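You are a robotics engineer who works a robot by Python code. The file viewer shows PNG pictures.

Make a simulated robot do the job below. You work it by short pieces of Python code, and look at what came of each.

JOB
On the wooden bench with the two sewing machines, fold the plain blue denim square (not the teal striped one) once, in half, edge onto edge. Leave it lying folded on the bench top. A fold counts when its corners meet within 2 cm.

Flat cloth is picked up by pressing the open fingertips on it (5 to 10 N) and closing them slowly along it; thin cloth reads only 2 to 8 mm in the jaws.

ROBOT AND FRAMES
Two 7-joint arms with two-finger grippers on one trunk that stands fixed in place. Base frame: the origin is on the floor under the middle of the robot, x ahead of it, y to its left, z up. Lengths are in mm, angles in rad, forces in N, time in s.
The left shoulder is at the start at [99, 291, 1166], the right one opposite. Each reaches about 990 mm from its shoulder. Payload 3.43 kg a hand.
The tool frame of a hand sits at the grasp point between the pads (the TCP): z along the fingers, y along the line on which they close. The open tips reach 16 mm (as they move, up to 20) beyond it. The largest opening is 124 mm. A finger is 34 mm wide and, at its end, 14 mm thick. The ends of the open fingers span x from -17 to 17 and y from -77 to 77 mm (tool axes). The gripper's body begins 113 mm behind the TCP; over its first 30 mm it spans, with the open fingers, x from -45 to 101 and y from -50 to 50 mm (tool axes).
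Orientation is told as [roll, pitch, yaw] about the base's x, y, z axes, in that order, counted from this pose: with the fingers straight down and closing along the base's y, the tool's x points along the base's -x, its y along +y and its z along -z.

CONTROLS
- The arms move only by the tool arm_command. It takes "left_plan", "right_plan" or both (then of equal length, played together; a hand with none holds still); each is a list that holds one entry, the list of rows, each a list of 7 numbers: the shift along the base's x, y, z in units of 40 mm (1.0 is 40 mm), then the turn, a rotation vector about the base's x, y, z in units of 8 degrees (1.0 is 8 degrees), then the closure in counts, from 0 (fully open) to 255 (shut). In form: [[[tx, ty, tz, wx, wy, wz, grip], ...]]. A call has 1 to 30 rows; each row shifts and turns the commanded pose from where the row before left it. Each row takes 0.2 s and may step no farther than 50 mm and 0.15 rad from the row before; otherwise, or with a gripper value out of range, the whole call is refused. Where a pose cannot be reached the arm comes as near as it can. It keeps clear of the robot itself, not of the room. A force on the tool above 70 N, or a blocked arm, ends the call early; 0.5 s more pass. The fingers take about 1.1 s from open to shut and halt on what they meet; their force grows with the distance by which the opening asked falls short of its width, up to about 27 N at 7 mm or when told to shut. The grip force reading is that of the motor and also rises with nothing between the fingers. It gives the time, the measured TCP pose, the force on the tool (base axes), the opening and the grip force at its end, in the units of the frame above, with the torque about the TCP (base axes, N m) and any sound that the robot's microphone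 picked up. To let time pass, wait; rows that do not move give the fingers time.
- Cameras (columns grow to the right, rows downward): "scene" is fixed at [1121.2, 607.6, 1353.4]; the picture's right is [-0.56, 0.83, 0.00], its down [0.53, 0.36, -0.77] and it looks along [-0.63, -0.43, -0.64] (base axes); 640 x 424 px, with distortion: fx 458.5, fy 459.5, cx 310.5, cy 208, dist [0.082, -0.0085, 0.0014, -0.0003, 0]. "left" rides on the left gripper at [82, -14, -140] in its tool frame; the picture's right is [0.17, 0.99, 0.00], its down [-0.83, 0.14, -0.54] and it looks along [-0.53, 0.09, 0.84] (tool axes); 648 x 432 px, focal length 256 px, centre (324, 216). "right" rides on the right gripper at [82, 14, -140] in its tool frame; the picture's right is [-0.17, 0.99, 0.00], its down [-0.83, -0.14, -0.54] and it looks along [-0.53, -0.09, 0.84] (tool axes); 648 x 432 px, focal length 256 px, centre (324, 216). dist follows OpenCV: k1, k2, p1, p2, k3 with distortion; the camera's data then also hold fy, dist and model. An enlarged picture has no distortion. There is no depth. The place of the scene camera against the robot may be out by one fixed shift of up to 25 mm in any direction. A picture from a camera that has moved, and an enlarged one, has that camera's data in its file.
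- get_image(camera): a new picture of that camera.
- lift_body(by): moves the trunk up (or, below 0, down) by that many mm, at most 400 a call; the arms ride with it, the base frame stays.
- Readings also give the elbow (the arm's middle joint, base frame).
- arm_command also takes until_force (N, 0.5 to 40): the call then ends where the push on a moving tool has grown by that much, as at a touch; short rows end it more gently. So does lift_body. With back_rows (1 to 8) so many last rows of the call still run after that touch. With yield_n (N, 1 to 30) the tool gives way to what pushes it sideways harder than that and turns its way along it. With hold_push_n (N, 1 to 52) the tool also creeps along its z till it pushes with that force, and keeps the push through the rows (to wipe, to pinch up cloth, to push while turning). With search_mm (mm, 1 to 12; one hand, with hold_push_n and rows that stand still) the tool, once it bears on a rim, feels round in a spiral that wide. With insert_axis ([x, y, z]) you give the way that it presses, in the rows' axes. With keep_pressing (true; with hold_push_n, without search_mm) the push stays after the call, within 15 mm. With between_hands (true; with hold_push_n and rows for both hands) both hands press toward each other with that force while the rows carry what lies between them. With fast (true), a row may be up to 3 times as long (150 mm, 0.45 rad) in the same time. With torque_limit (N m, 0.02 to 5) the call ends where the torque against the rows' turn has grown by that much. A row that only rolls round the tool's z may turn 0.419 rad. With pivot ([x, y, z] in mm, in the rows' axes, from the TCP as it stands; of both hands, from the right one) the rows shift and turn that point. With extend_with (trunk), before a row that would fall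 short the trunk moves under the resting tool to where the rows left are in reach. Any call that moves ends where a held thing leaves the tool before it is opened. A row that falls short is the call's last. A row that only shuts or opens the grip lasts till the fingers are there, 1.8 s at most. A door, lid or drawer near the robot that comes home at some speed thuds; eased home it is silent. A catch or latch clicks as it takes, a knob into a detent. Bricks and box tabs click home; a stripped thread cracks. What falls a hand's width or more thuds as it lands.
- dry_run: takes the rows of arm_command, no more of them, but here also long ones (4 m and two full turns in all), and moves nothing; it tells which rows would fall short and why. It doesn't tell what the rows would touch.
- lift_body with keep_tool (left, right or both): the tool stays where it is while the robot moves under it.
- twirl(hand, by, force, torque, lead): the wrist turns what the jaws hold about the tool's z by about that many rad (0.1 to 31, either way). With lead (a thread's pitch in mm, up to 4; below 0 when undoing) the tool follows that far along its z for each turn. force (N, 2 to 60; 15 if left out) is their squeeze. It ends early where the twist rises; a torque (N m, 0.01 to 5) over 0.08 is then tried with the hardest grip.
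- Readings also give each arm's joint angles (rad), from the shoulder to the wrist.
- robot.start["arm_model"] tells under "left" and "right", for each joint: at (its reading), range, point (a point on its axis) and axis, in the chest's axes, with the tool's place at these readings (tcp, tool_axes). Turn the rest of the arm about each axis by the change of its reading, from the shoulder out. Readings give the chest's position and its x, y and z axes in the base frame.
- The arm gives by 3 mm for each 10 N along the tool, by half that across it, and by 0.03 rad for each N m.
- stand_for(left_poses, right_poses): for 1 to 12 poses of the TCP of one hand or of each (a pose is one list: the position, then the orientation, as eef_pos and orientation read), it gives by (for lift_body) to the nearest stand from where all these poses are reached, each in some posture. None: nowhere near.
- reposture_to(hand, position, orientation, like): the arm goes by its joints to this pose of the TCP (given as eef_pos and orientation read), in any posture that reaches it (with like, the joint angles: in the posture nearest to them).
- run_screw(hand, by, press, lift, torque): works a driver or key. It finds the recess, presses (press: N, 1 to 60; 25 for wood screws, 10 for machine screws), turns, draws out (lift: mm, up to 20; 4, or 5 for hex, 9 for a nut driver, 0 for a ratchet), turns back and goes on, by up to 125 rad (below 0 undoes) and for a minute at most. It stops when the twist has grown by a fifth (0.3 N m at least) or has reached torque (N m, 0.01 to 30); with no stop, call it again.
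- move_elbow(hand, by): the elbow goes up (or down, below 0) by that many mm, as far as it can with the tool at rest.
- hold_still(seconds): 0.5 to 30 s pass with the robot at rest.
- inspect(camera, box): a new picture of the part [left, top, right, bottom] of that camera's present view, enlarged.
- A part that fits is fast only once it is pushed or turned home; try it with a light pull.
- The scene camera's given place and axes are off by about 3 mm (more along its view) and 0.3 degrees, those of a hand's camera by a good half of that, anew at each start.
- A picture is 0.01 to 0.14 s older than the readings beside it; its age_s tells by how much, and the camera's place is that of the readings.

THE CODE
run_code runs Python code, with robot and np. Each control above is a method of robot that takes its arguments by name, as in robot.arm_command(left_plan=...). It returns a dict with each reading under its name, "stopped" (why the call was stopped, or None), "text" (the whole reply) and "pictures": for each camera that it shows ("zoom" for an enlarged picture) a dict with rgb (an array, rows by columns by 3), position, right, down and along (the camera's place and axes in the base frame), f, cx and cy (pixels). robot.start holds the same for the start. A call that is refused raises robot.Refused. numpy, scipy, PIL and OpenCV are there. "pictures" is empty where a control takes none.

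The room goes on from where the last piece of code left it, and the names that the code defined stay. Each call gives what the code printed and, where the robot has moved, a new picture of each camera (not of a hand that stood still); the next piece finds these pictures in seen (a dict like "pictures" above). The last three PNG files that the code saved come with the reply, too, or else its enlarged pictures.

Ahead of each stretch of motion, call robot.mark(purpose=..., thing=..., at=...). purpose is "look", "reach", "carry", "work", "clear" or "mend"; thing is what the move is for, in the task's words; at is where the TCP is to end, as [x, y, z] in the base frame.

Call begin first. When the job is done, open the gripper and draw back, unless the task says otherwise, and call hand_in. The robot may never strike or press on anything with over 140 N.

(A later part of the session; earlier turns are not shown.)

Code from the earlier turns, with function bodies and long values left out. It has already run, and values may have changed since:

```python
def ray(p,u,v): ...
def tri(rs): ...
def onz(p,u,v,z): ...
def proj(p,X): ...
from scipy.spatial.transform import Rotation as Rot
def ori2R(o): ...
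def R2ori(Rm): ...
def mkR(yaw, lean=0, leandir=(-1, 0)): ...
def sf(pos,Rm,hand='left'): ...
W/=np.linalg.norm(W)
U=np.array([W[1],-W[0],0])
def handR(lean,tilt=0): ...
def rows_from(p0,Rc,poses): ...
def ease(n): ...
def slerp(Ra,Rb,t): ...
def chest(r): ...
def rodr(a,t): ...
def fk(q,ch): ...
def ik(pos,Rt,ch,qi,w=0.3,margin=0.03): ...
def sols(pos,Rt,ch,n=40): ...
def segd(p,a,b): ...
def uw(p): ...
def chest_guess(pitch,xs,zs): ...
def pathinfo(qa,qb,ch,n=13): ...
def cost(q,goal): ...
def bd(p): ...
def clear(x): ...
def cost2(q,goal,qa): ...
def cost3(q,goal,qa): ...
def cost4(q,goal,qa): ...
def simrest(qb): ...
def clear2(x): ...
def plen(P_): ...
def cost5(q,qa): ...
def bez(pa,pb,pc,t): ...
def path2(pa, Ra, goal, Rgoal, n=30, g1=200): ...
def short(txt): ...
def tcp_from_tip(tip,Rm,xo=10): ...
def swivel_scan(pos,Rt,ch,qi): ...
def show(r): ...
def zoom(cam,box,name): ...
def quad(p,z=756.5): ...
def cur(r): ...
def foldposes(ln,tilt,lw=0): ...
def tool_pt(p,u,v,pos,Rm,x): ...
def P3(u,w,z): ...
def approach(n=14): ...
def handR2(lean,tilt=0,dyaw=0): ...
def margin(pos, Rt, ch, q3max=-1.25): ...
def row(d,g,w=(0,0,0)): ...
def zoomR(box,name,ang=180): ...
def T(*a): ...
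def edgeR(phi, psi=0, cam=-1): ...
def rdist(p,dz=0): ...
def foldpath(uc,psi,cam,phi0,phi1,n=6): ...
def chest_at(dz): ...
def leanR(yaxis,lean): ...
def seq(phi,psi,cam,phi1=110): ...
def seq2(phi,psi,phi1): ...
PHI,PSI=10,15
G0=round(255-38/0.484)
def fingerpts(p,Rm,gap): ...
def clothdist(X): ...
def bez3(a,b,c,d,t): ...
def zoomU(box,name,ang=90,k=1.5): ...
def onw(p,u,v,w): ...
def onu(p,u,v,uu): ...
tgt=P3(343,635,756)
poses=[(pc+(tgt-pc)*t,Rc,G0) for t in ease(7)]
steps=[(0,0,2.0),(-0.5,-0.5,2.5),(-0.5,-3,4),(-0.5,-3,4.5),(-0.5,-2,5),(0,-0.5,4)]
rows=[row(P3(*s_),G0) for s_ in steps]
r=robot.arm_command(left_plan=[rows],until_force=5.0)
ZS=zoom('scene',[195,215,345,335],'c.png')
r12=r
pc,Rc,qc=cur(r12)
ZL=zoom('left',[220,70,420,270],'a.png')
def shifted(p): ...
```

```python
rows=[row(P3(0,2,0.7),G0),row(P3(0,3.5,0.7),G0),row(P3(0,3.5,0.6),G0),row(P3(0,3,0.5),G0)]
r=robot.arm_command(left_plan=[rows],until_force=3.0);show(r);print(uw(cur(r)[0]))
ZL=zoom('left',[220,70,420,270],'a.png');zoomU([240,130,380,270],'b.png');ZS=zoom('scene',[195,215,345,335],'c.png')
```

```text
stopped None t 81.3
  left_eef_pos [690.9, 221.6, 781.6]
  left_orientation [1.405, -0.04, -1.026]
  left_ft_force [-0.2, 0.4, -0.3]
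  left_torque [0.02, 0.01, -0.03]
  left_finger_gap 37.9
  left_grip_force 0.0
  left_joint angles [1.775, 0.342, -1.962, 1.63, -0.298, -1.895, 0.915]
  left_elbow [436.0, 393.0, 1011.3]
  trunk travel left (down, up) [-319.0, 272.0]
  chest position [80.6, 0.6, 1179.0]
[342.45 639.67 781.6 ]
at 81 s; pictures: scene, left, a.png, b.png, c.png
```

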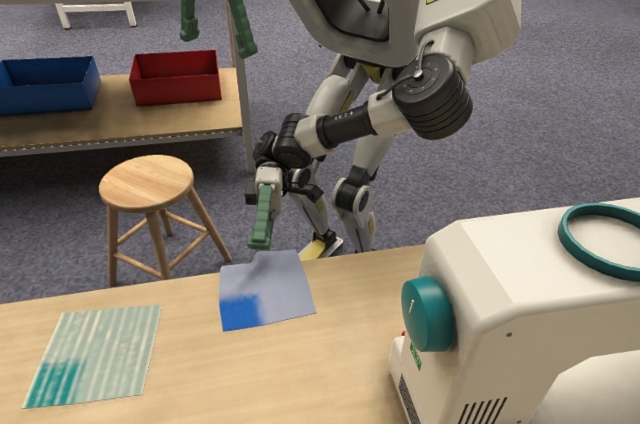

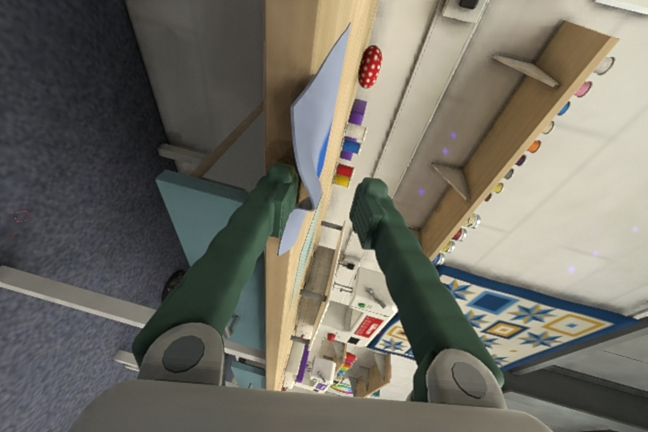

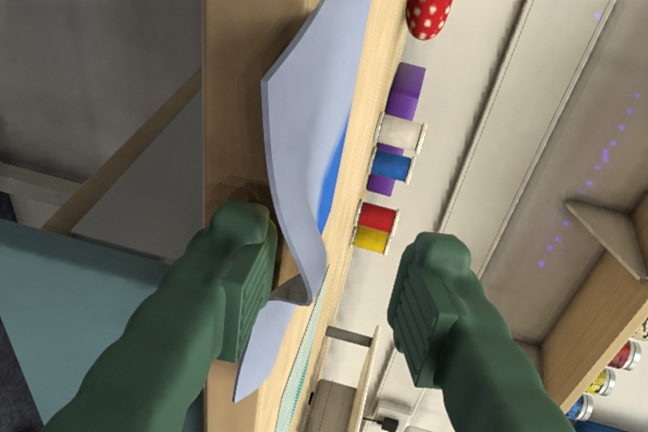

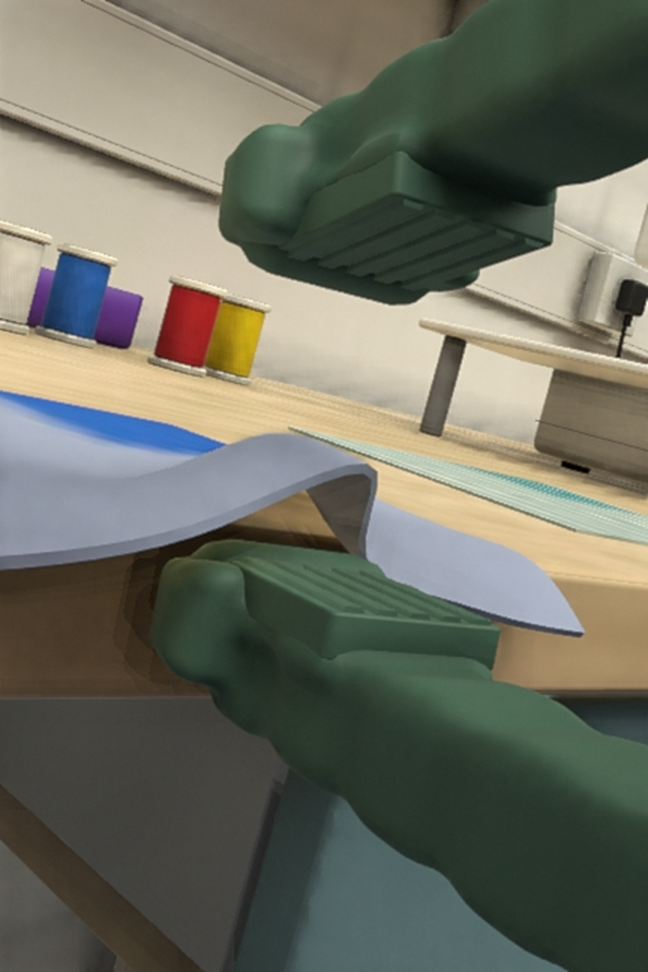

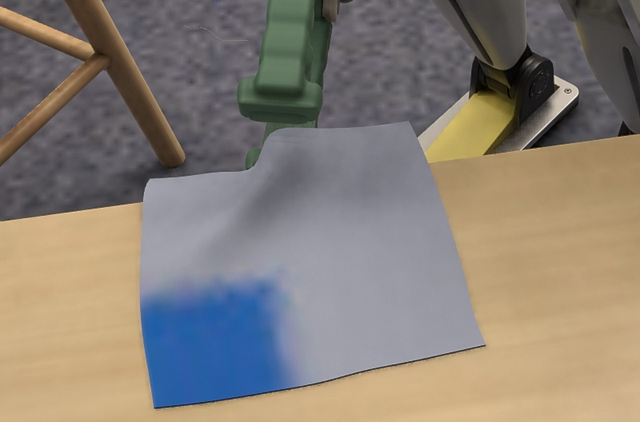

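```python
r13=r;pc,Rc,qc=cur(r13)
ZS=zoom('scene',[235,235,295,280],'c.png');ZR=zoom('right',[420,130,540,210],'a.png');zoomU([270,165,340,235],'b.png')
for nm,v in (('lip far',(-11,19,13)),('lip near',(11,19,13)),('tip far',(-17,22,20)),('tip near',(17,22,20))):
    for sg in (1,-1):
        X=pc+Rc@(np.array(v)*[1,sg,1])
        if X[2]<pc[2]: print(nm,uw(X))
```

```text
lip far [356.35 646.03 761.17]
lip near [335.09 651.62 760.29]
tip far [363.93 650.66 757.3 ]
tip near [331.08 659.3  755.94]
at 81 s; pictures: c.png, a.png, b.png
```

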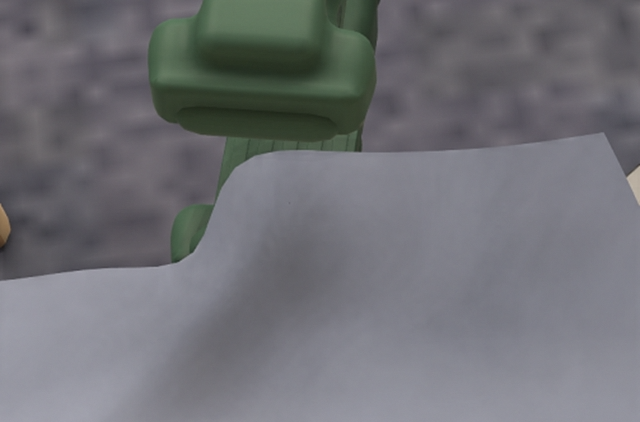

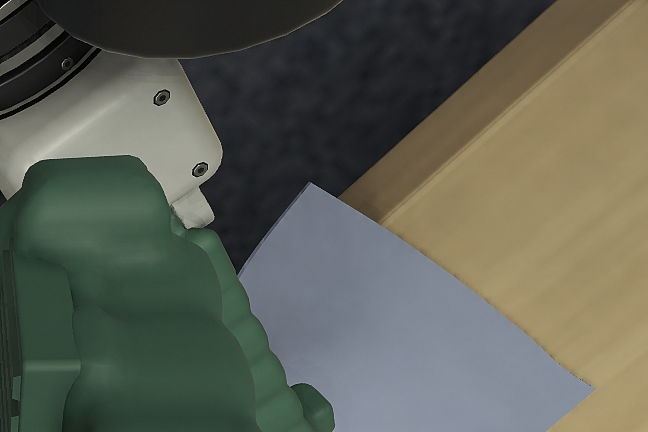

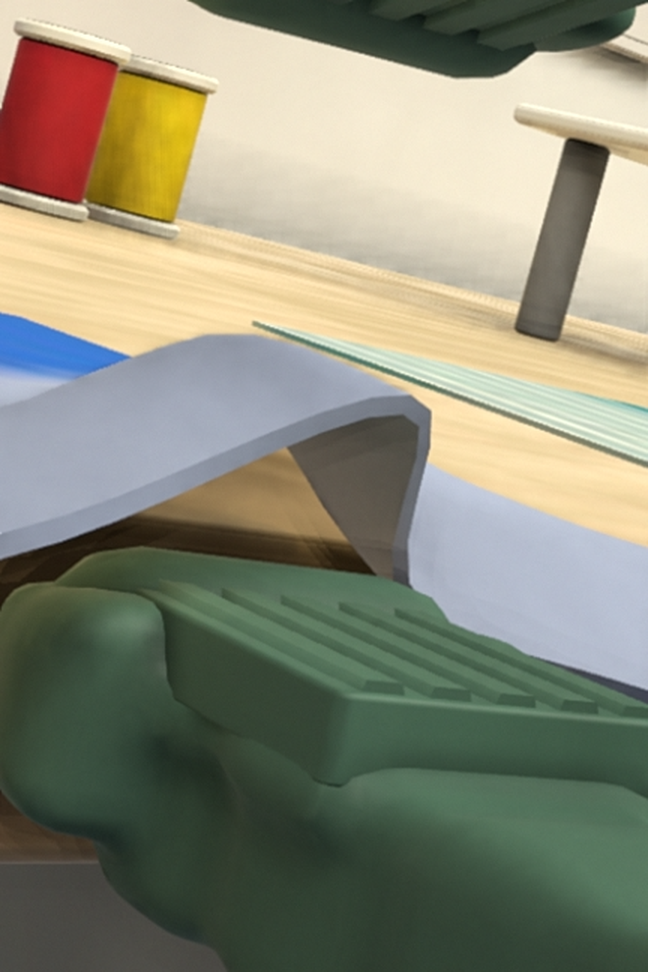

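```python
robot.mark(purpose='mend',thing='edge of the blue denim square (hooked on the fingertip)',at=(pc+P3(-9,-4,-6)).round(1).tolist())
rows=[row(P3(-1,-1.5,-1.5),G0),row(P3(-2.5,-1.5,-2),G0),row(P3(-3,-0.7,-1.5),G0),row(P3(-2.5,-0.3,-1),G0)]
r=robot.arm_command(left_plan=[rows],until_force=4.0);show(r);print(uw(cur(r)[0]))
zoomU([240,130,380,270],'b.png');ZS=zoom('scene',[195,215,345,335],'c.png')
```

```text
stopped None t 82.6
  left_eef_pos [680.0, 224.4, 776.1]
  left_orientation [1.405, -0.04, -1.026]
  left_ft_force [-0.5, 0.0, -0.4]
  left_torque [-0.03, 0.01, 0.01]
  left_finger_gap 37.9
  left_grip_force 0.0
  left_joint angles [1.768, 0.351, -1.979, 1.651, -0.295, -1.911, 0.932]
  left_elbow [430.4, 397.5, 1008.8]
  trunk travel left (down, up) [-319.0, 272.0]
  chest position [80.6, 0.6, 1179.0]
[332.67 634.1  776.1 ]
at 83 s; pictures: scene, left, b.png, c.png
```

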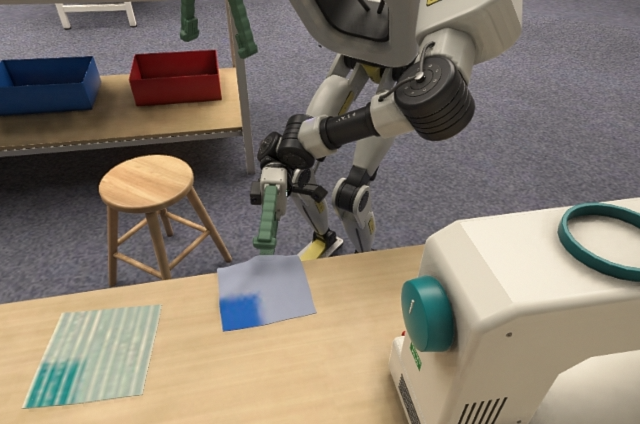

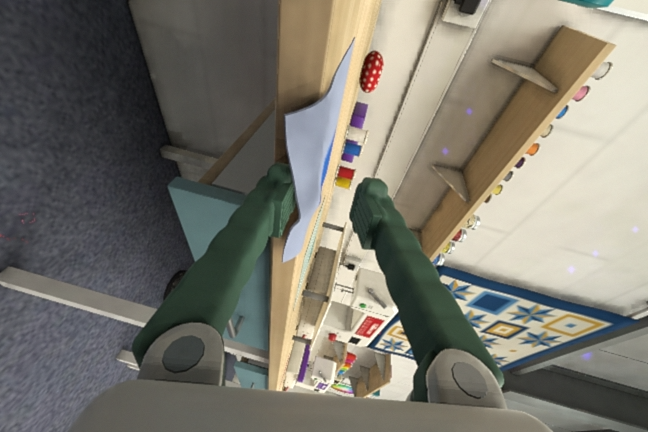

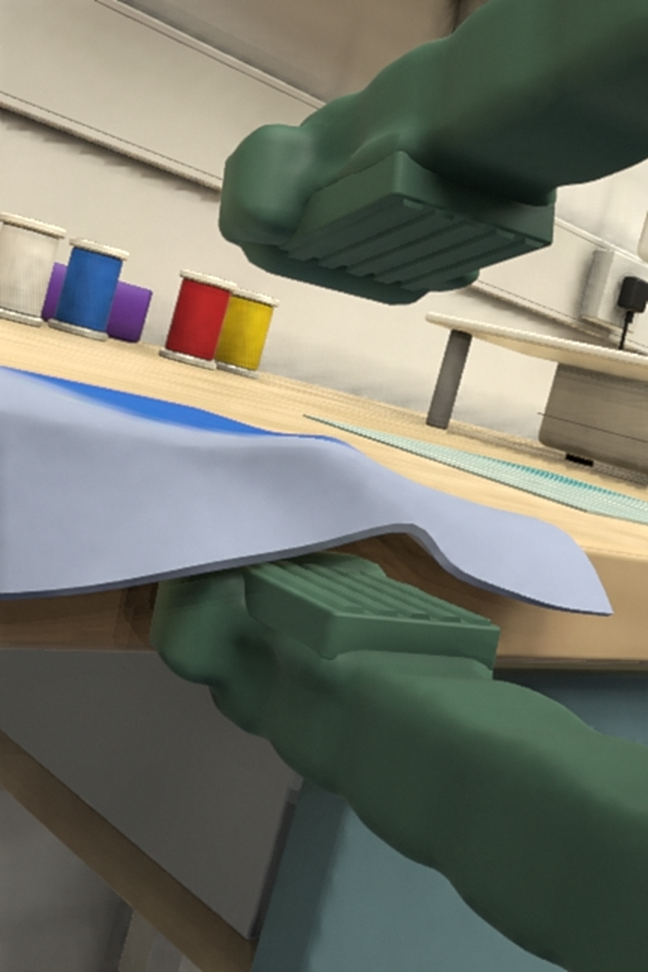

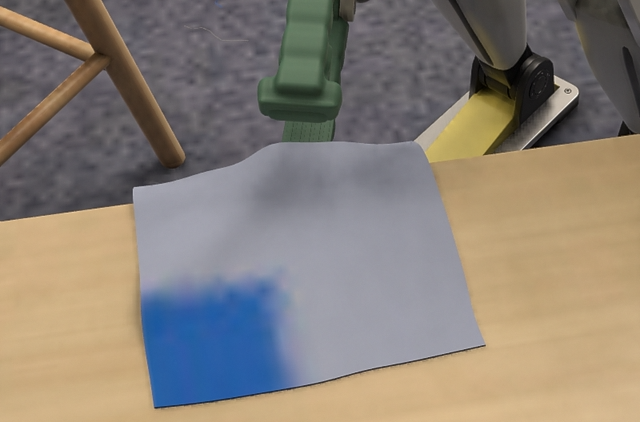

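```python
r14=r;pc,Rc,qc=cur(r14)
ZL=zoom('left',[240,130,380,270],'a.png');lp=seen['left'];Ss=shifted(ZS)
def unrot(x,y,k=1.5): return (648-1-y/k,x/k)
print('peak',T((ZL,*unrot(405,526)),(Ss,278,143)))
print('B',uw(onz(Ss,485,345,757)),'C',uw(onz(Ss,154,407,757)))
print('B by hand cam',T((lp,354.5,39),(Ss,485,345)))
for q in [(200,572),(260,561),(330,544),(405,526),(450,572)]:
    print(q,[uw(onw(ZL,*unrot(*q),w)).round(1).tolist() for w in (630,635,640)])
for q in [(278,143),(305,142),(335,141),(370,144),(250,157)]:
    print('S',q,[uw(onz(Ss,*q,z)).round(1).tolist() for z in (754,758,762)])
print('A',[uw(onw(lp,286,115,w)).round(1).tolist() for w in (630,635,640)],'D',[uw(onw(lp,283,262,w)).round(1).tolist() for w in (635,640,645)])
print('side edges at bench edge',uw(onz(Ss,429,162,758)),uw(onz(Ss,135,204,758)))
for nm,v in (('lip far',(-11,19,13)),('lip near',(11,19,13)),('tip near',(17,22,20))):
    for sg in (1,-1):
        X=pc+Rc@(np.array(v)*[1,sg,1])
        if X[2]<pc[2]: print(nm,uw(X))
```

```text
peak ([348.4, 635.9, 761.3], [0.8, 0.8])
B [271.71 776.54 757.  ] C [418.98 779.57 757.  ]
B by hand cam ([272.7, 779.6, 761.2], [0.3, 0.3])
(200, 572) [[309.0, 630.0, 753.7], [313.1, 635.0, 752.4], [317.3, 640.0, 751.1]]
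(260, 561) [[317.9, 630.0, 755.7], [322.4, 635.0, 754.5], [327.0, 640.0, 753.4]]
(330, 544) [[329.2, 630.0, 758.9], [334.3, 635.0, 757.8], [339.3, 640.0, 756.8]]
(405, 526) [[342.8, 630.0, 762.7], [348.5, 635.0, 761.8], [354.1, 640.0, 760.9]]
(450, 572) [[355.2, 630.0, 756.7], [361.5, 635.0, 755.6], [367.8, 640.0, 754.5]]
S (278, 143) [[347.7, 629.7, 754.0], [347.8, 633.7, 758.0], [348.0, 637.6, 762.0]]
S (305, 142) [[334.1, 631.8, 754.0], [334.3, 635.7, 758.0], [334.6, 639.6, 762.0]]
S (335, 141) [[319.0, 634.2, 754.0], [319.4, 638.1, 758.0], [319.7, 642.0, 762.0]]
S (370, 144) [[301.8, 639.9, 754.0], [302.3, 643.8, 758.0], [302.8, 647.7, 762.0]]
S (250, 157) [[362.7, 636.6, 754.0], [362.7, 640.5, 758.0], [362.8, 644.4, 762.0]]
A [[276.2, 630.0, 749.1], [278.8, 635.0, 747.6], [281.5, 640.0, 746.1]] D [[410.5, 635.0, 751.6], [418.9, 640.0, 750.3], [427.3, 645.0, 749.0]]
side edges at bench edge [275.42 662.1  758.  ] [420.86 660.55 758.  ]
lip far [346.57 640.47 755.67]
lip near [325.31 646.06 754.79]
tip near [321.3  653.74 750.44]
at 83 s; pictures: a.png
```

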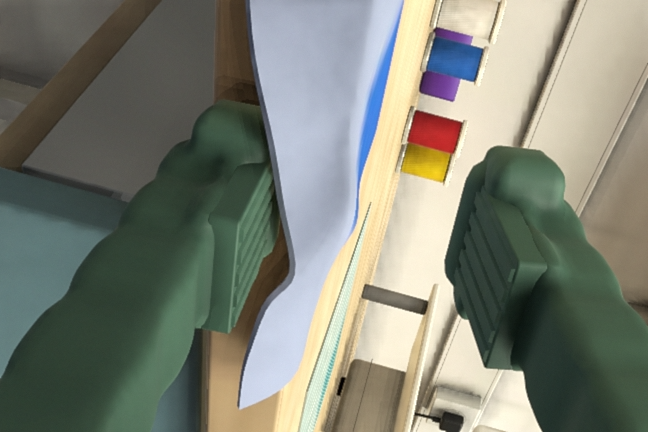

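```python
robot.mark(purpose='work',thing='edge of the blue denim square (grip)',at=(pc+P3(8,3.5,-11)).round(1).tolist())
rows=[row(P3(2,0.5,0),G0),row(P3(3.5,1.2,0),G0),row(P3(2.5,1.3,0),G0)]
r=robot.arm_command(left_plan=[rows],until_force=4.0);show(r);print(uw(cur(r)[0]))
zoomU([240,130,380,270],'b.png');ZS=zoom('scene',[195,215,345,335],'c.png')
```

```text
stopped None t 83.7
  left_eef_pos [688.7, 220.9, 775.8]
  left_orientation [1.407, -0.04, -1.026]
  left_ft_force [0.3, -0.3, -0.3]
  left_torque [0.0, -0.02, -0.02]
  left_finger_gap 37.9
  left_grip_force 0.0
  left_joint angles [1.77, 0.333, -1.97, 1.616, -0.297, -1.892, 0.925]
  left_elbow [436.2, 389.2, 1010.2]
  trunk travel left (down, up) [-319.0, 272.0]
  chest position [80.7, 0.4, 1179.0]
[341.35 637.64 775.8 ]
at 84 s; pictures: scene, left, b.png, c.png
```

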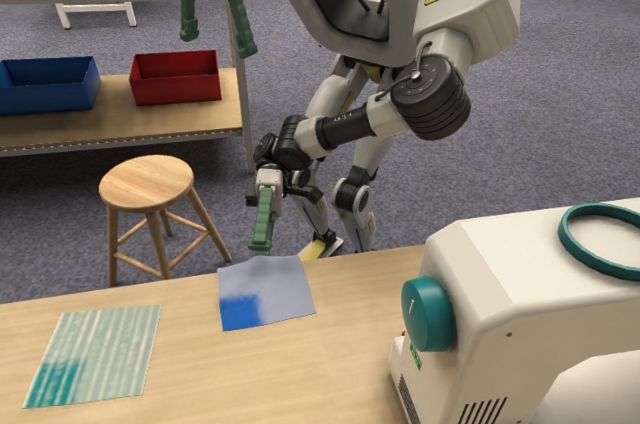

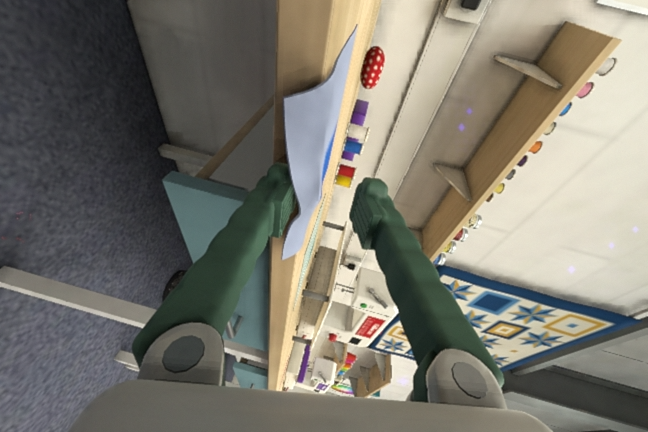

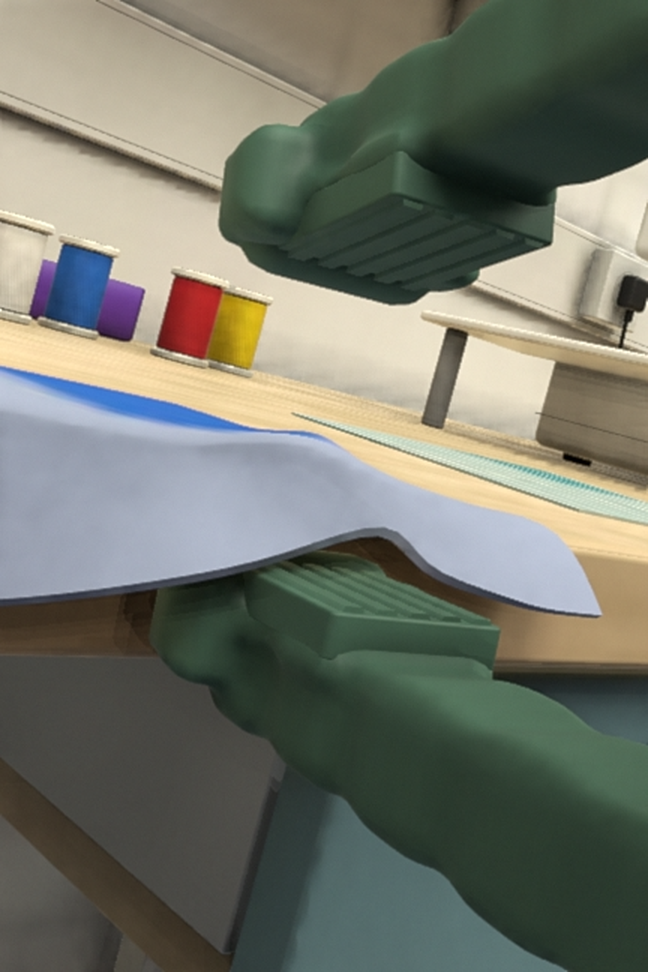

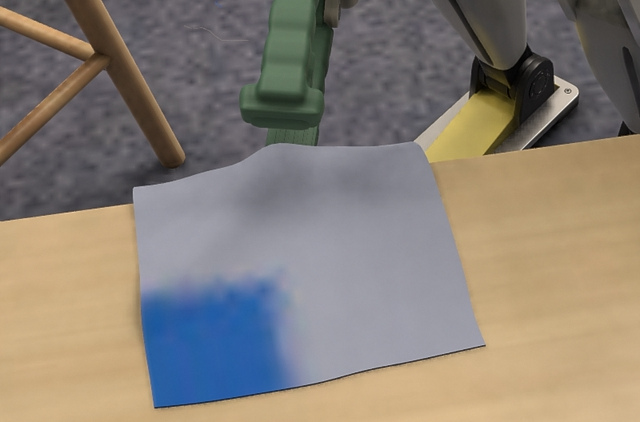

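```python
gs=[188,200,212,223,233,241,248,255];dz=[-2,-2,-2,-1.5,-1.2,-1,-1,-0.8]
rows=[row(P3(0,0,d),g) for d,g in zip(dz,gs)]+[row([0,0,0],255)]*2
r=robot.arm_command(left_plan=[rows]);show(r);print(uw(cur(r)[0]))
zoomU([240,120,400,280],'b.png');ZS=zoom('scene',[195,215,345,335],'c.png')
```

```text
stopped stopped in row 9 (left hand): the force on the tool passed its limit at 134 N (the readings are from after the stop); the commanded pose is now the measured one t 86.1
  left_eef_pos [689.7, 219.7, 761.9]
  left_orientation [1.407, -0.047, -1.026]
  left_ft_force [0.2, 0.3, -0.1]
  left_torque [-0.01, -0.03, 0.0]
  left_finger_gap 1.7
  left_grip_force 26.5
  left_joint angles [1.761, 0.316, -1.997, 1.583, -0.291, -1.88, 0.953]
  left_elbow [434.6, 382.6, 1004.8]
  trunk travel left (down, up) [-319.0, 271.0]
  chest position [80.6, 0.3, 1179.0]
[342.9  637.47 761.9 ]
at 87 s; hardest force stop 134 N; pictures: scene, left, b.png, c.png
```

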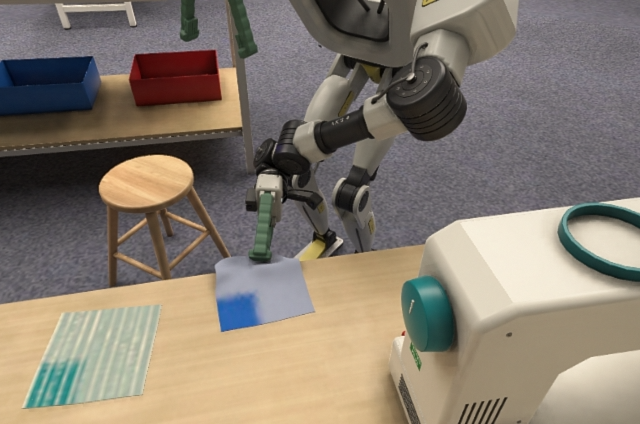

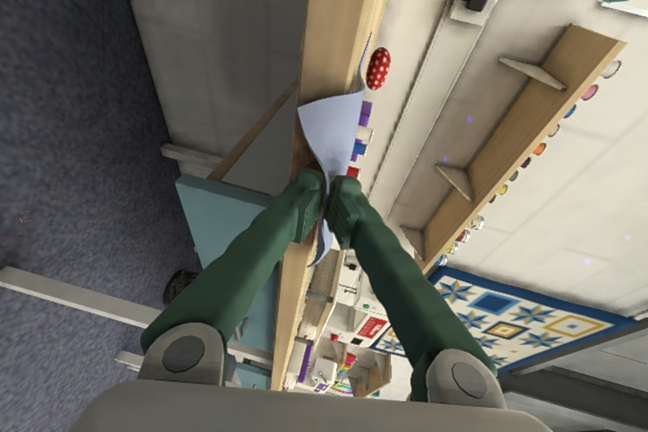

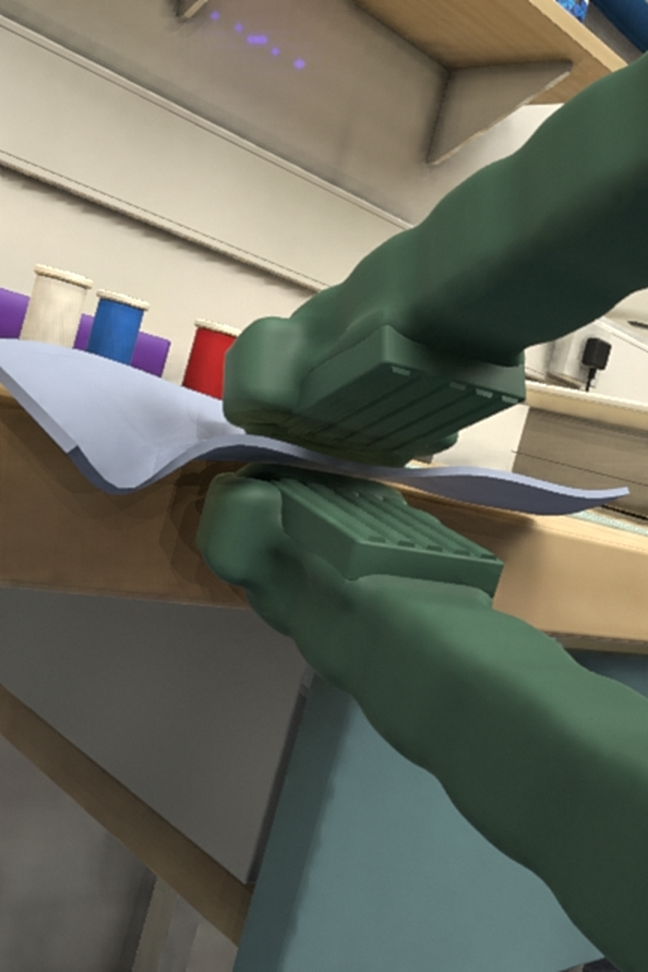

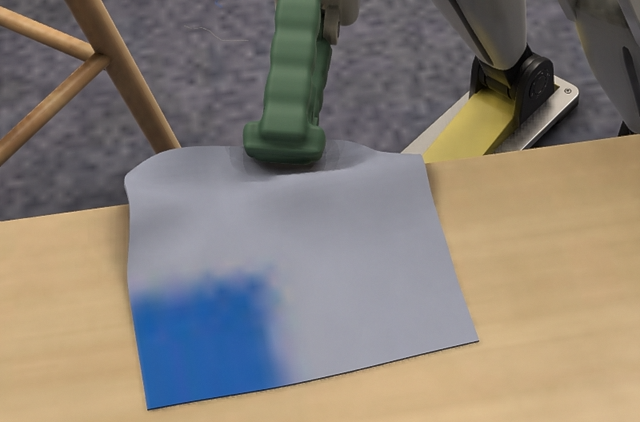

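```python
r15=r;pc,Rc,qc=cur(r15)
Ss=shifted(ZS)
Bn,Cn=onz(Ss,479,341,757),onz(Ss,147,408,757);print('B',uw(Bn),'C',uw(Cn))
for nm,v in (('lips',(0,0,12)),('lower tip near',(17,3,18)),('lower tip outer',(17,15,19))):
    for sg in (1,-1): print(nm,sg,uw(pc+Rc@(np.array(v)*[1,sg,1])))
ZS1=zoom('scene',[235,235,295,280],'c.png');zoomU([290,150,370,230],'b.png')
from scipy.interpolate import PchipInterpolator as PI
KP=np.array([(0,0,10),(-0.5,6,10),(1,12,10.5),(5,20,12),(15,33,16),(32,47,24),(55,57,36),(80,57,53),(100,48,72),(113,36,87),(117,28,95)],float)
sk=np.r_[0,np.cumsum(np.linalg.norm(np.diff(KP[:,:2],axis=0),axis=1))];fK=PI(sk,KP)
lips0=pc+Rc[:,2]*12
def foldpose(sv,du=0,yaw=0):
    d,h,ph=fK(sv);Rm=Rot.from_euler('z',yaw,degrees=True).as_matrix()@edgeR(ph,PSI,-1)
    return (lips0+P3(du,d,h)-Rm[:,2]*12,Rm,255)
print(sk.round())
full=[foldpose(x) for x in np.linspace(0,sk[-1],25)[1:]]
print(robot.dry_run(left_plan=[rows_from(pc,Rc,full)])['text'])
```

```text
B [273.88 773.84 757.  ] C [421.97 779.47 757.  ]
lips 1 [346.   648.9  759.95]
lips -1 [346.   648.9  759.95]
lower tip near 1 [331.12 659.44 761.13]
lower tip near -1 [331.14 658.42 755.21]
lower tip outer 1 [331.34 662.42 772.79]
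lower tip outer -1 [331.44 657.34 743.22]
[  0.   6.  12.  21.  38.  60.  85. 110. 132. 149. 158.]
every row is in reach
at 90 s; pictures: scene, c.png, b.png
```

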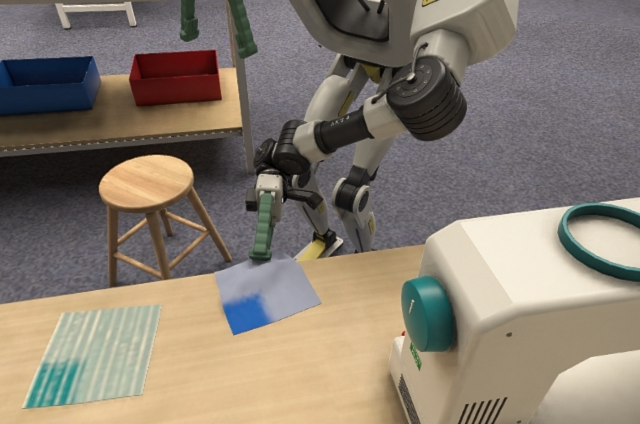

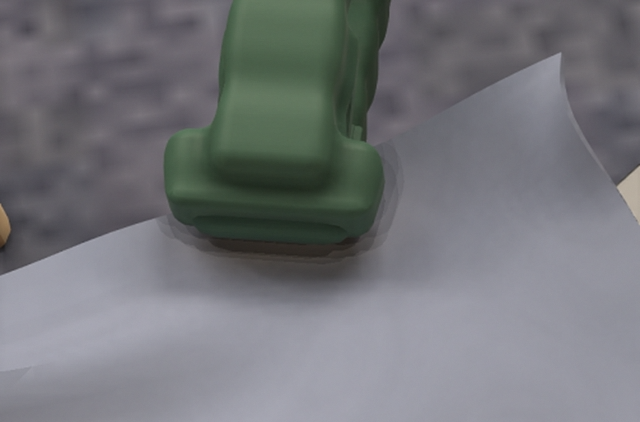

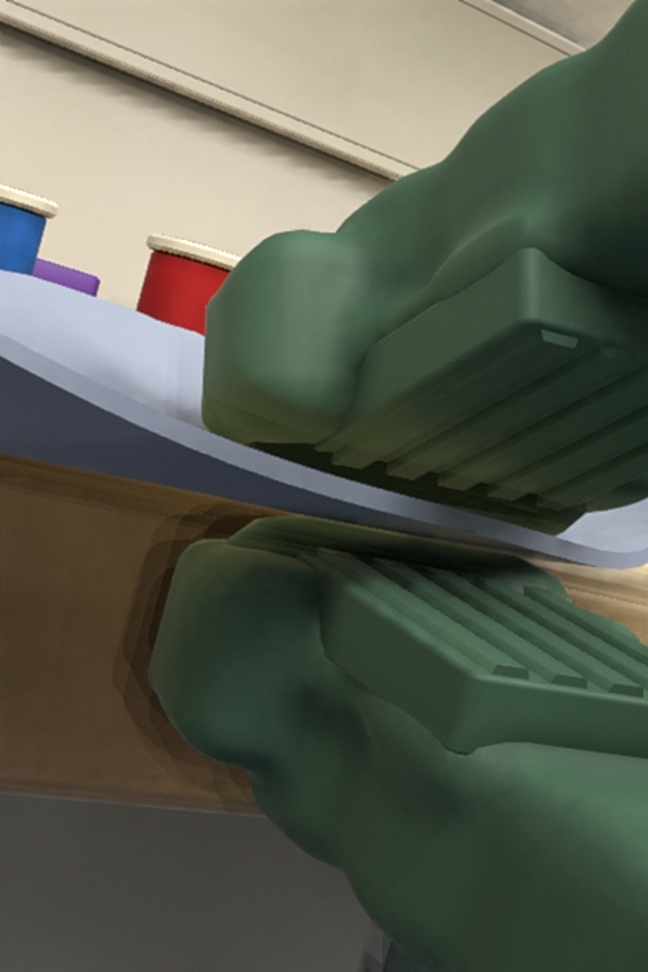

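```python
robot.mark(purpose='work',thing='blue denim square (fold in half)',at=P3(343,762,798).round(1).tolist())
rows=[row(P3(0,-1.2,5),255),row(P3(0,-0.3,8),255),row(P3(0,2,8),255,-U*np.radians(1.5)),row(P3(-0.5,4,8),255,-U*np.radians(2)),row(P3(-1,5,6),255,-U*np.radians(2))]
r=robot.arm_command(left_plan=[rows]);show(r);print(uw(cur(r)[0]))
ZS=zoom('scene',[185,215,345,345],'c.png')
```

```text
stopped stopped in row 3 (left hand): the force on the tool passed its limit at 91 N (the readings are from after the stop); the commanded pose is now the measured one t 91.2
  left_eef_pos [690.3, 218.3, 774.2]
  left_orientation [1.407, -0.047, -1.026]
  left_ft_force [-0.1, 0.0, 1.4]
  left_torque [0.01, 0.03, -0.01]
  left_finger_gap 1.7
  left_grip_force 26.5
  left_joint angles [1.766, 0.325, -1.976, 1.606, -0.295, -1.892, 0.935]
  left_elbow [436.6, 388.8, 1005.9]
  trunk travel left (down, up) [-319.0, 271.0]
  chest position [80.6, 0.4, 1179.0]
[344.31 636.88 774.2 ]
at 91 s; hardest force stop 91 N; pictures: scene, left, c.png
```

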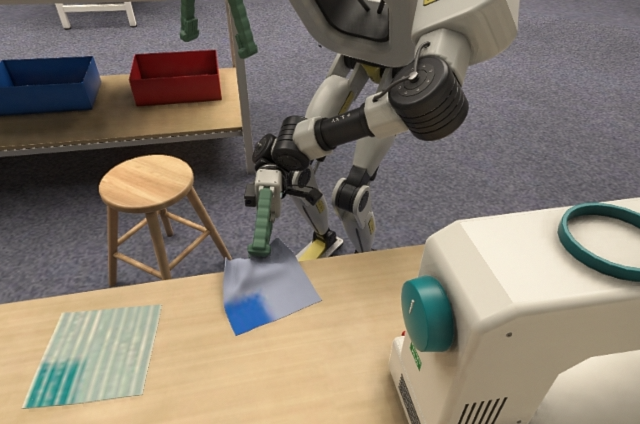

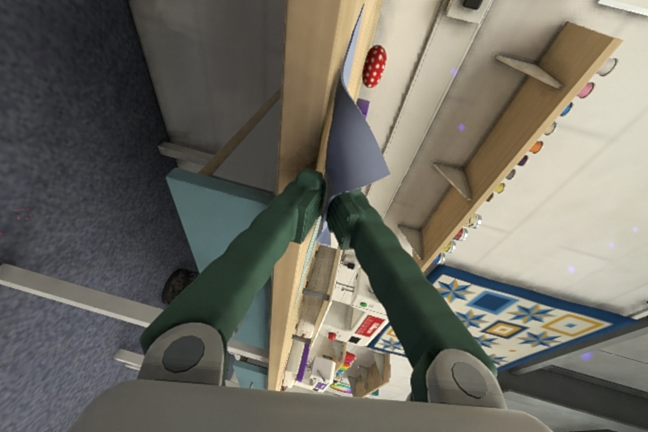

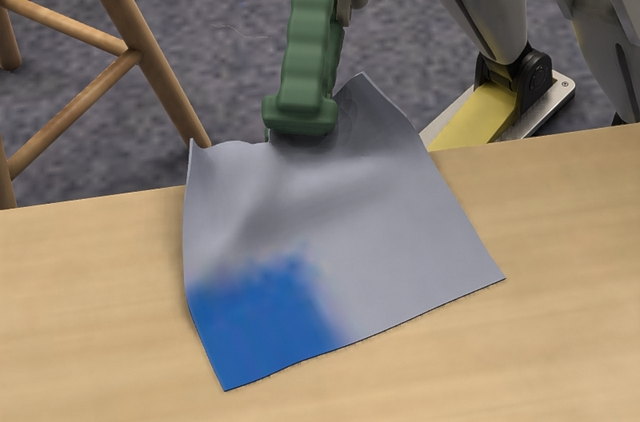

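```python
r16=r
robot.mark(purpose='mend',thing='blue denim square (ease the squeeze)',at=cur(r)[0].round(1).tolist())
r=robot.arm_command(left_plan=[[row([0,0,0],242)]]);show(r);print(r['text'][-300:])
r=robot.hold_still(seconds=1.0);show(r)
ZS=zoom('scene',[185,215,345,345],'c.png');zoomU([240,100,420,280],'b.png')
```

```text
stopped None t 91.8
  left_eef_pos [689.2, 218.2, 772.6]
  left_orientation [1.407, -0.047, -1.026]
  left_ft_force [0.5, 0.2, -0.9]
  left_torque [0.0, -0.02, 0.03]
  left_finger_gap 6.5
  left_grip_force 0.0
  left_joint angles [1.766, 0.326, -1.977, 1.607, -0.295, -1.894, 0.935]
  left_elbow [436.9, 384.4, 1006.2]
  trunk travel left (down, up) [-319.0, 271.0]
  chest position [80.7, 0.5, 1178.9]
3.009]
right_elbow: [383.7, -262.9, 1428.5]
left joints allow a turn about the tool's z of: [1.047, -2.793]
trunk travel left (down, up): [-319.0, 271.0]
chest position: [80.7, 0.5, 1178.9]
chest axes: [[0.8216, 0.0, -0.57], [0.0, 1.0, 0.0], [0.57, 0.0, 0.8216]]
stops so far: 3, the hardest at 134 N
stopped None t 92.8
  left_eef_pos [689.1, 218.1, 772.7]
  left_orientation [1.407, -0.047, -1.026]
  left_ft_force [-1.0, 0.1, 0.6]
  left_torque [0.01, 0.02, -0.01]
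  left_finger_gap 6.5
  left_grip_force 0.0
  left_joint angles [1.766, 0.326, -1.977, 1.607, -0.295, -1.894, 0.935]
  left_elbow [436.9, 384.4, 1006.2]
  trunk travel left (down, up) [-319.0, 271.0]
  chest position [80.7, 0.5, 1179.0]
at 93 s; pictures: scene, left, c.png, b.png
```

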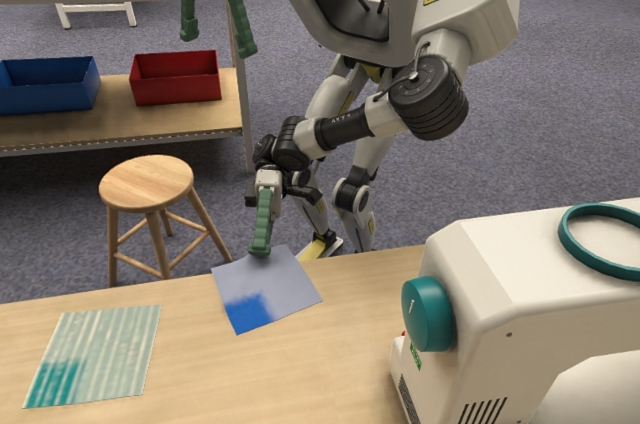

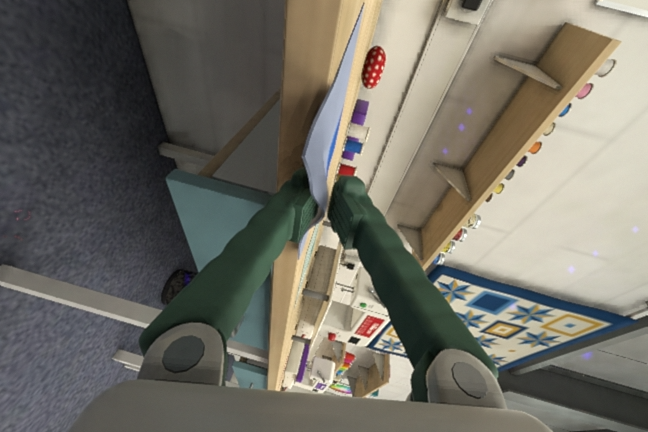

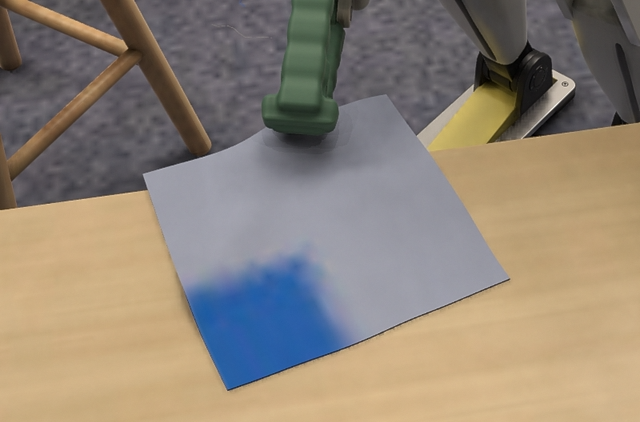

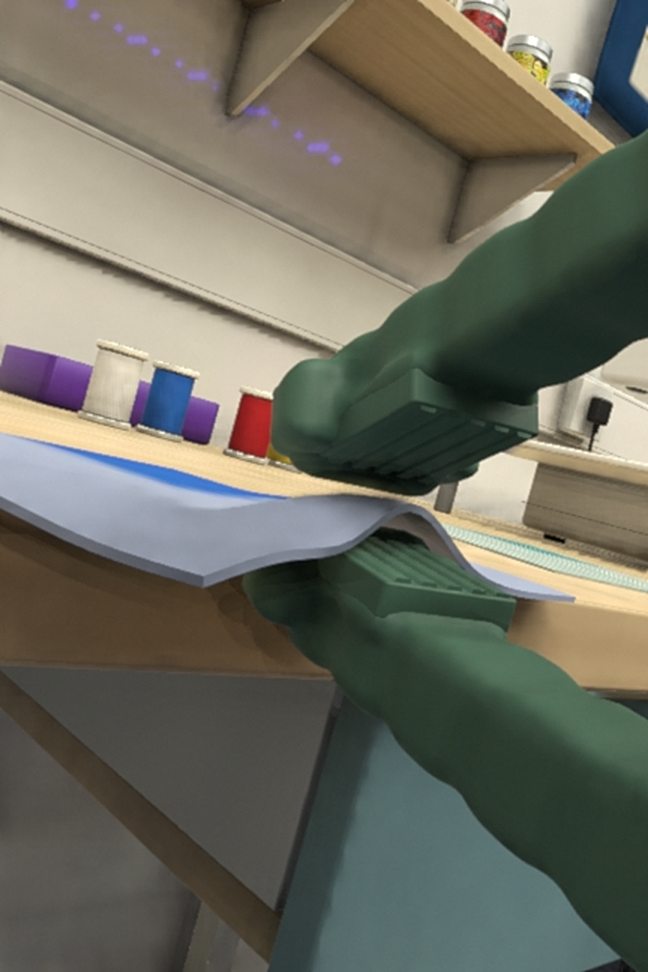

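```python
r17=r;pc,Rc,qc=cur(r17);Ss=shifted(ZS);lp=seen['left']
Bn,Cn=onz(Ss,510,279,757),onz(Ss,228,389,757);print('B',uw(Bn),'C',uw(Cn),np.linalg.norm(Bn-Cn),np.degrees(np.arctan2((Cn-Bn)@W,(Cn-Bn)@U)))
ZL=zoom('left',[240,100,420,280],'a.png')
print('A',T((ZL,*unrot(205,578)),(Ss,386,95)),'D',T((ZL,*unrot(574,598)),(Ss,143,174)),'B',T((lp,363,4),(Ss,510,279)))
for q in [(260,570),(320,552),(365,528),(400,512),(435,535),(480,580)]:
    print(q,[uw(onw(ZL,*unrot(*q),w)).round(1).tolist() for w in (630,635,640)])
for q in [(338,104),(265,129),(235,146),(200,158)]:
    print('S',q,[uw(onz(Ss,*q,z)).round(1).tolist() for z in (762,767,772)])
for x in (11,0,-11): print('lip',uw(pc+Rc@np.array([x,0,12.])))
ZS1=zoom('scene',[235,230,295,275],'c.png');zoomU([285,165,355,235],'b.png')
```

```text
B [256.08 755.04 757.  ] C [398.79 791.02 757.  ] 147.1788129573676 14.149666732653987
A ([296.0, 615.7, 759.1], [0.4, 0.4]) D ([431.8, 649.3, 759.8], [0.2, 0.2]) B ([257.0, 757.7, 760.4], [0.2, 0.2])
(260, 570) [[315.8, 630.0, 758.8], [319.8, 635.0, 758.0], [323.8, 640.0, 757.1]]
(320, 552) [[326.5, 630.0, 763.0], [331.0, 635.0, 762.4], [335.5, 640.0, 761.7]]
(365, 528) [[334.8, 630.0, 768.2], [339.6, 635.0, 767.8], [344.5, 640.0, 767.4]]
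(400, 512) [[341.8, 630.0, 772.2], [347.0, 635.0, 771.9], [352.1, 640.0, 771.7]]
(435, 535) [[352.0, 630.0, 769.6], [357.7, 635.0, 769.2], [363.3, 640.0, 768.9]]
(480, 580) [[368.0, 630.0, 763.0], [374.4, 635.0, 762.3], [380.7, 640.0, 761.6]]
S (338, 104) [[323.3, 620.6, 762.0], [323.7, 625.6, 767.0], [324.1, 630.7, 772.0]]
S (265, 129) [[365.0, 631.6, 762.0], [365.0, 636.6, 767.0], [365.1, 641.5, 772.0]]
S (235, 146) [[382.1, 641.1, 762.0], [382.0, 646.0, 767.0], [381.9, 650.8, 772.0]]
S (200, 158) [[401.2, 646.1, 762.0], [400.9, 650.9, 767.0], [400.7, 655.8, 772.0]]
lip [336.06 650.13 770.23]
lip [346.69 647.33 770.75]
lip [357.31 644.54 771.26]
at 93 s; pictures: a.png, c.png, b.png
```

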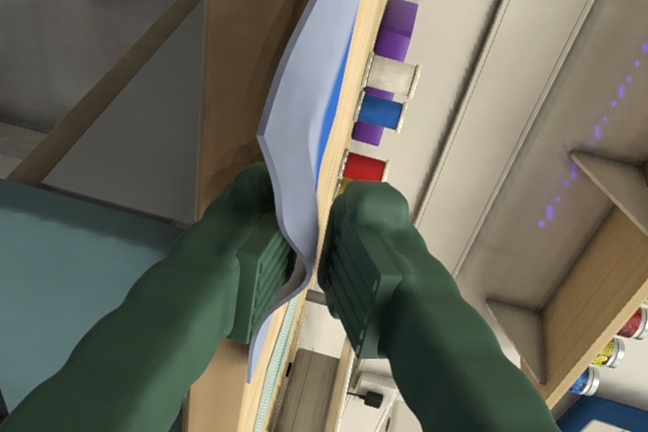

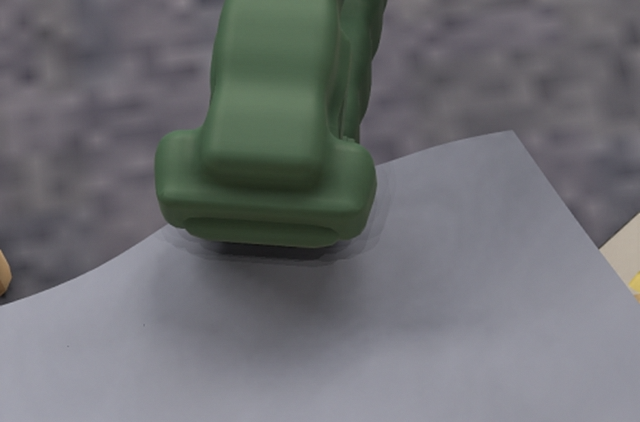

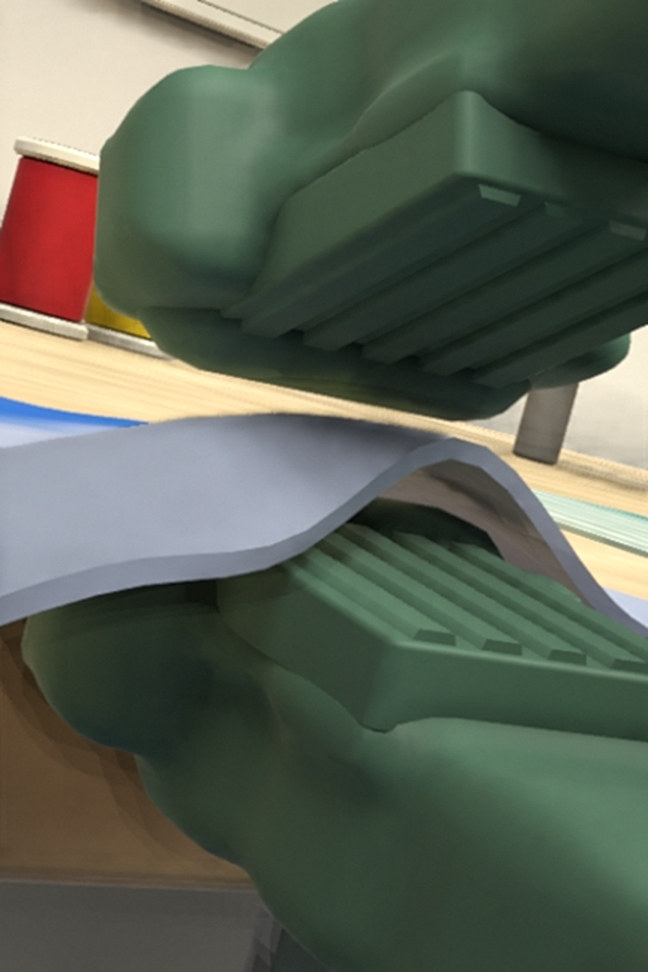

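```python
TH=14.15
Rz=lambda a: Rot.from_euler('z',a,degrees=True).as_matrix()
U2,W2=Rz(TH)@U,Rz(TH)@W
farmid=(Bn+Cn)/2
def lipspose(s_,h,ph,psi,du=0,g=248):
    # s_: distance along the cloth from where its near edge would lie flat; h: height of the lips over the bench
    Rm=Rz(TH)@edgeR(ph,psi,-1)
    X=farmid+(s_-149)*W2+du*U2;X[2]=756+h
    return (X-Rm[:,2]*12,Rm,g)
l0=pc+Rc[:,2]*12;print('now s,du,h',(l0-farmid)@W2+149,(l0-farmid)@U2,l0[2]-756)
KP=np.array([(22,20,10),(27,29,11),(38,40,14),(55,48,20),(75,50,31),(95,47,47),(111,38,67),(120,26,88)],float)
for psi in (0,5,10,15,20):
    ps=[lipspose(*k,psi) for k in KP]
    print(psi,short(robot.dry_run(left_plan=[rows_from(pc,Rc,ps+[lipspose(135,40,100,psi)])])['text']))
```

```text
now s,du,h 22.40663727141728 -12.064209388808777 14.745382220823899
0 row 1: joint 6 at its end (1 is at the shoulder) [1, 2, 3, 4, 8, 9]
5 row 1: joint 6 at its end (1 is at the shoulder) [1, 2, 3]
10 row 2: joint 6 at its end (1 is at the shoulder) [2]
15 OK
20 OK
at 93 s; pictures: scene
```

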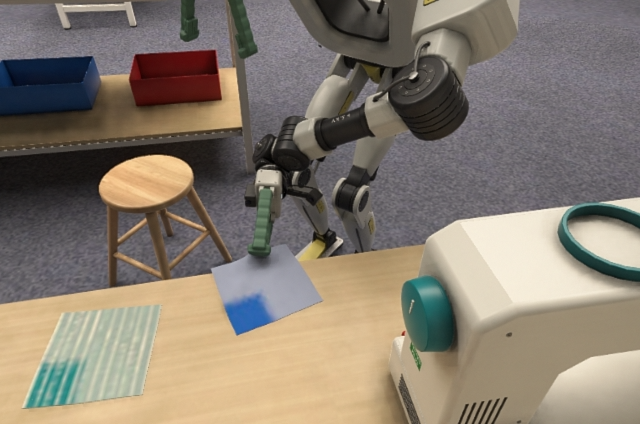

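```python
p_,R_,_=lipspose(22.5,17,10,15,du=2)
l1=p_+R_[:,2]*12
poses=[]
for t in ease(7):
    Rm=slerp(Rc,R_,t);poses.append((l0+(l1-l0)*t-Rm[:,2]*12,Rm,242))
rows=rows_from(pc,Rc,poses)
t1=robot.dry_run(left_plan=[rows])['text'];print(t1)
if 'every row' in t1:
    robot.mark(purpose='mend',thing='edge of the blue denim square (centre it in the jaws)',at=p_.round(1).tolist())
    r=robot.arm_command(left_plan=[rows],until_force=5.0);show(r);print(uw(cur(r)[0]))
    ZS=zoom('scene',[185,215,345,345],'c.png');zoomU([240,100,420,280],'b.png')
```

```text
every row is in reach
stopped None t 94.7
  left_eef_pos [701.5, 208.8, 774.4]
  left_orientation [1.402, -0.046, -0.777]
  left_ft_force [-0.2, -0.3, -1.0]
  left_torque [-0.02, 0.02, 0.02]
  left_finger_gap 6.5
  left_grip_force 0.1
  left_joint angles [1.653, 0.206, -1.761, 1.367, -0.241, -1.99, 0.794]
  left_elbow [423.2, 338.6, 970.3]
  trunk travel left (down, up) [-319.0, 271.0]
  chest position [80.7, 0.4, 1178.9]
[358.96 637.84 774.4 ]
at 95 s; pictures: scene, left, c.png, b.png
```

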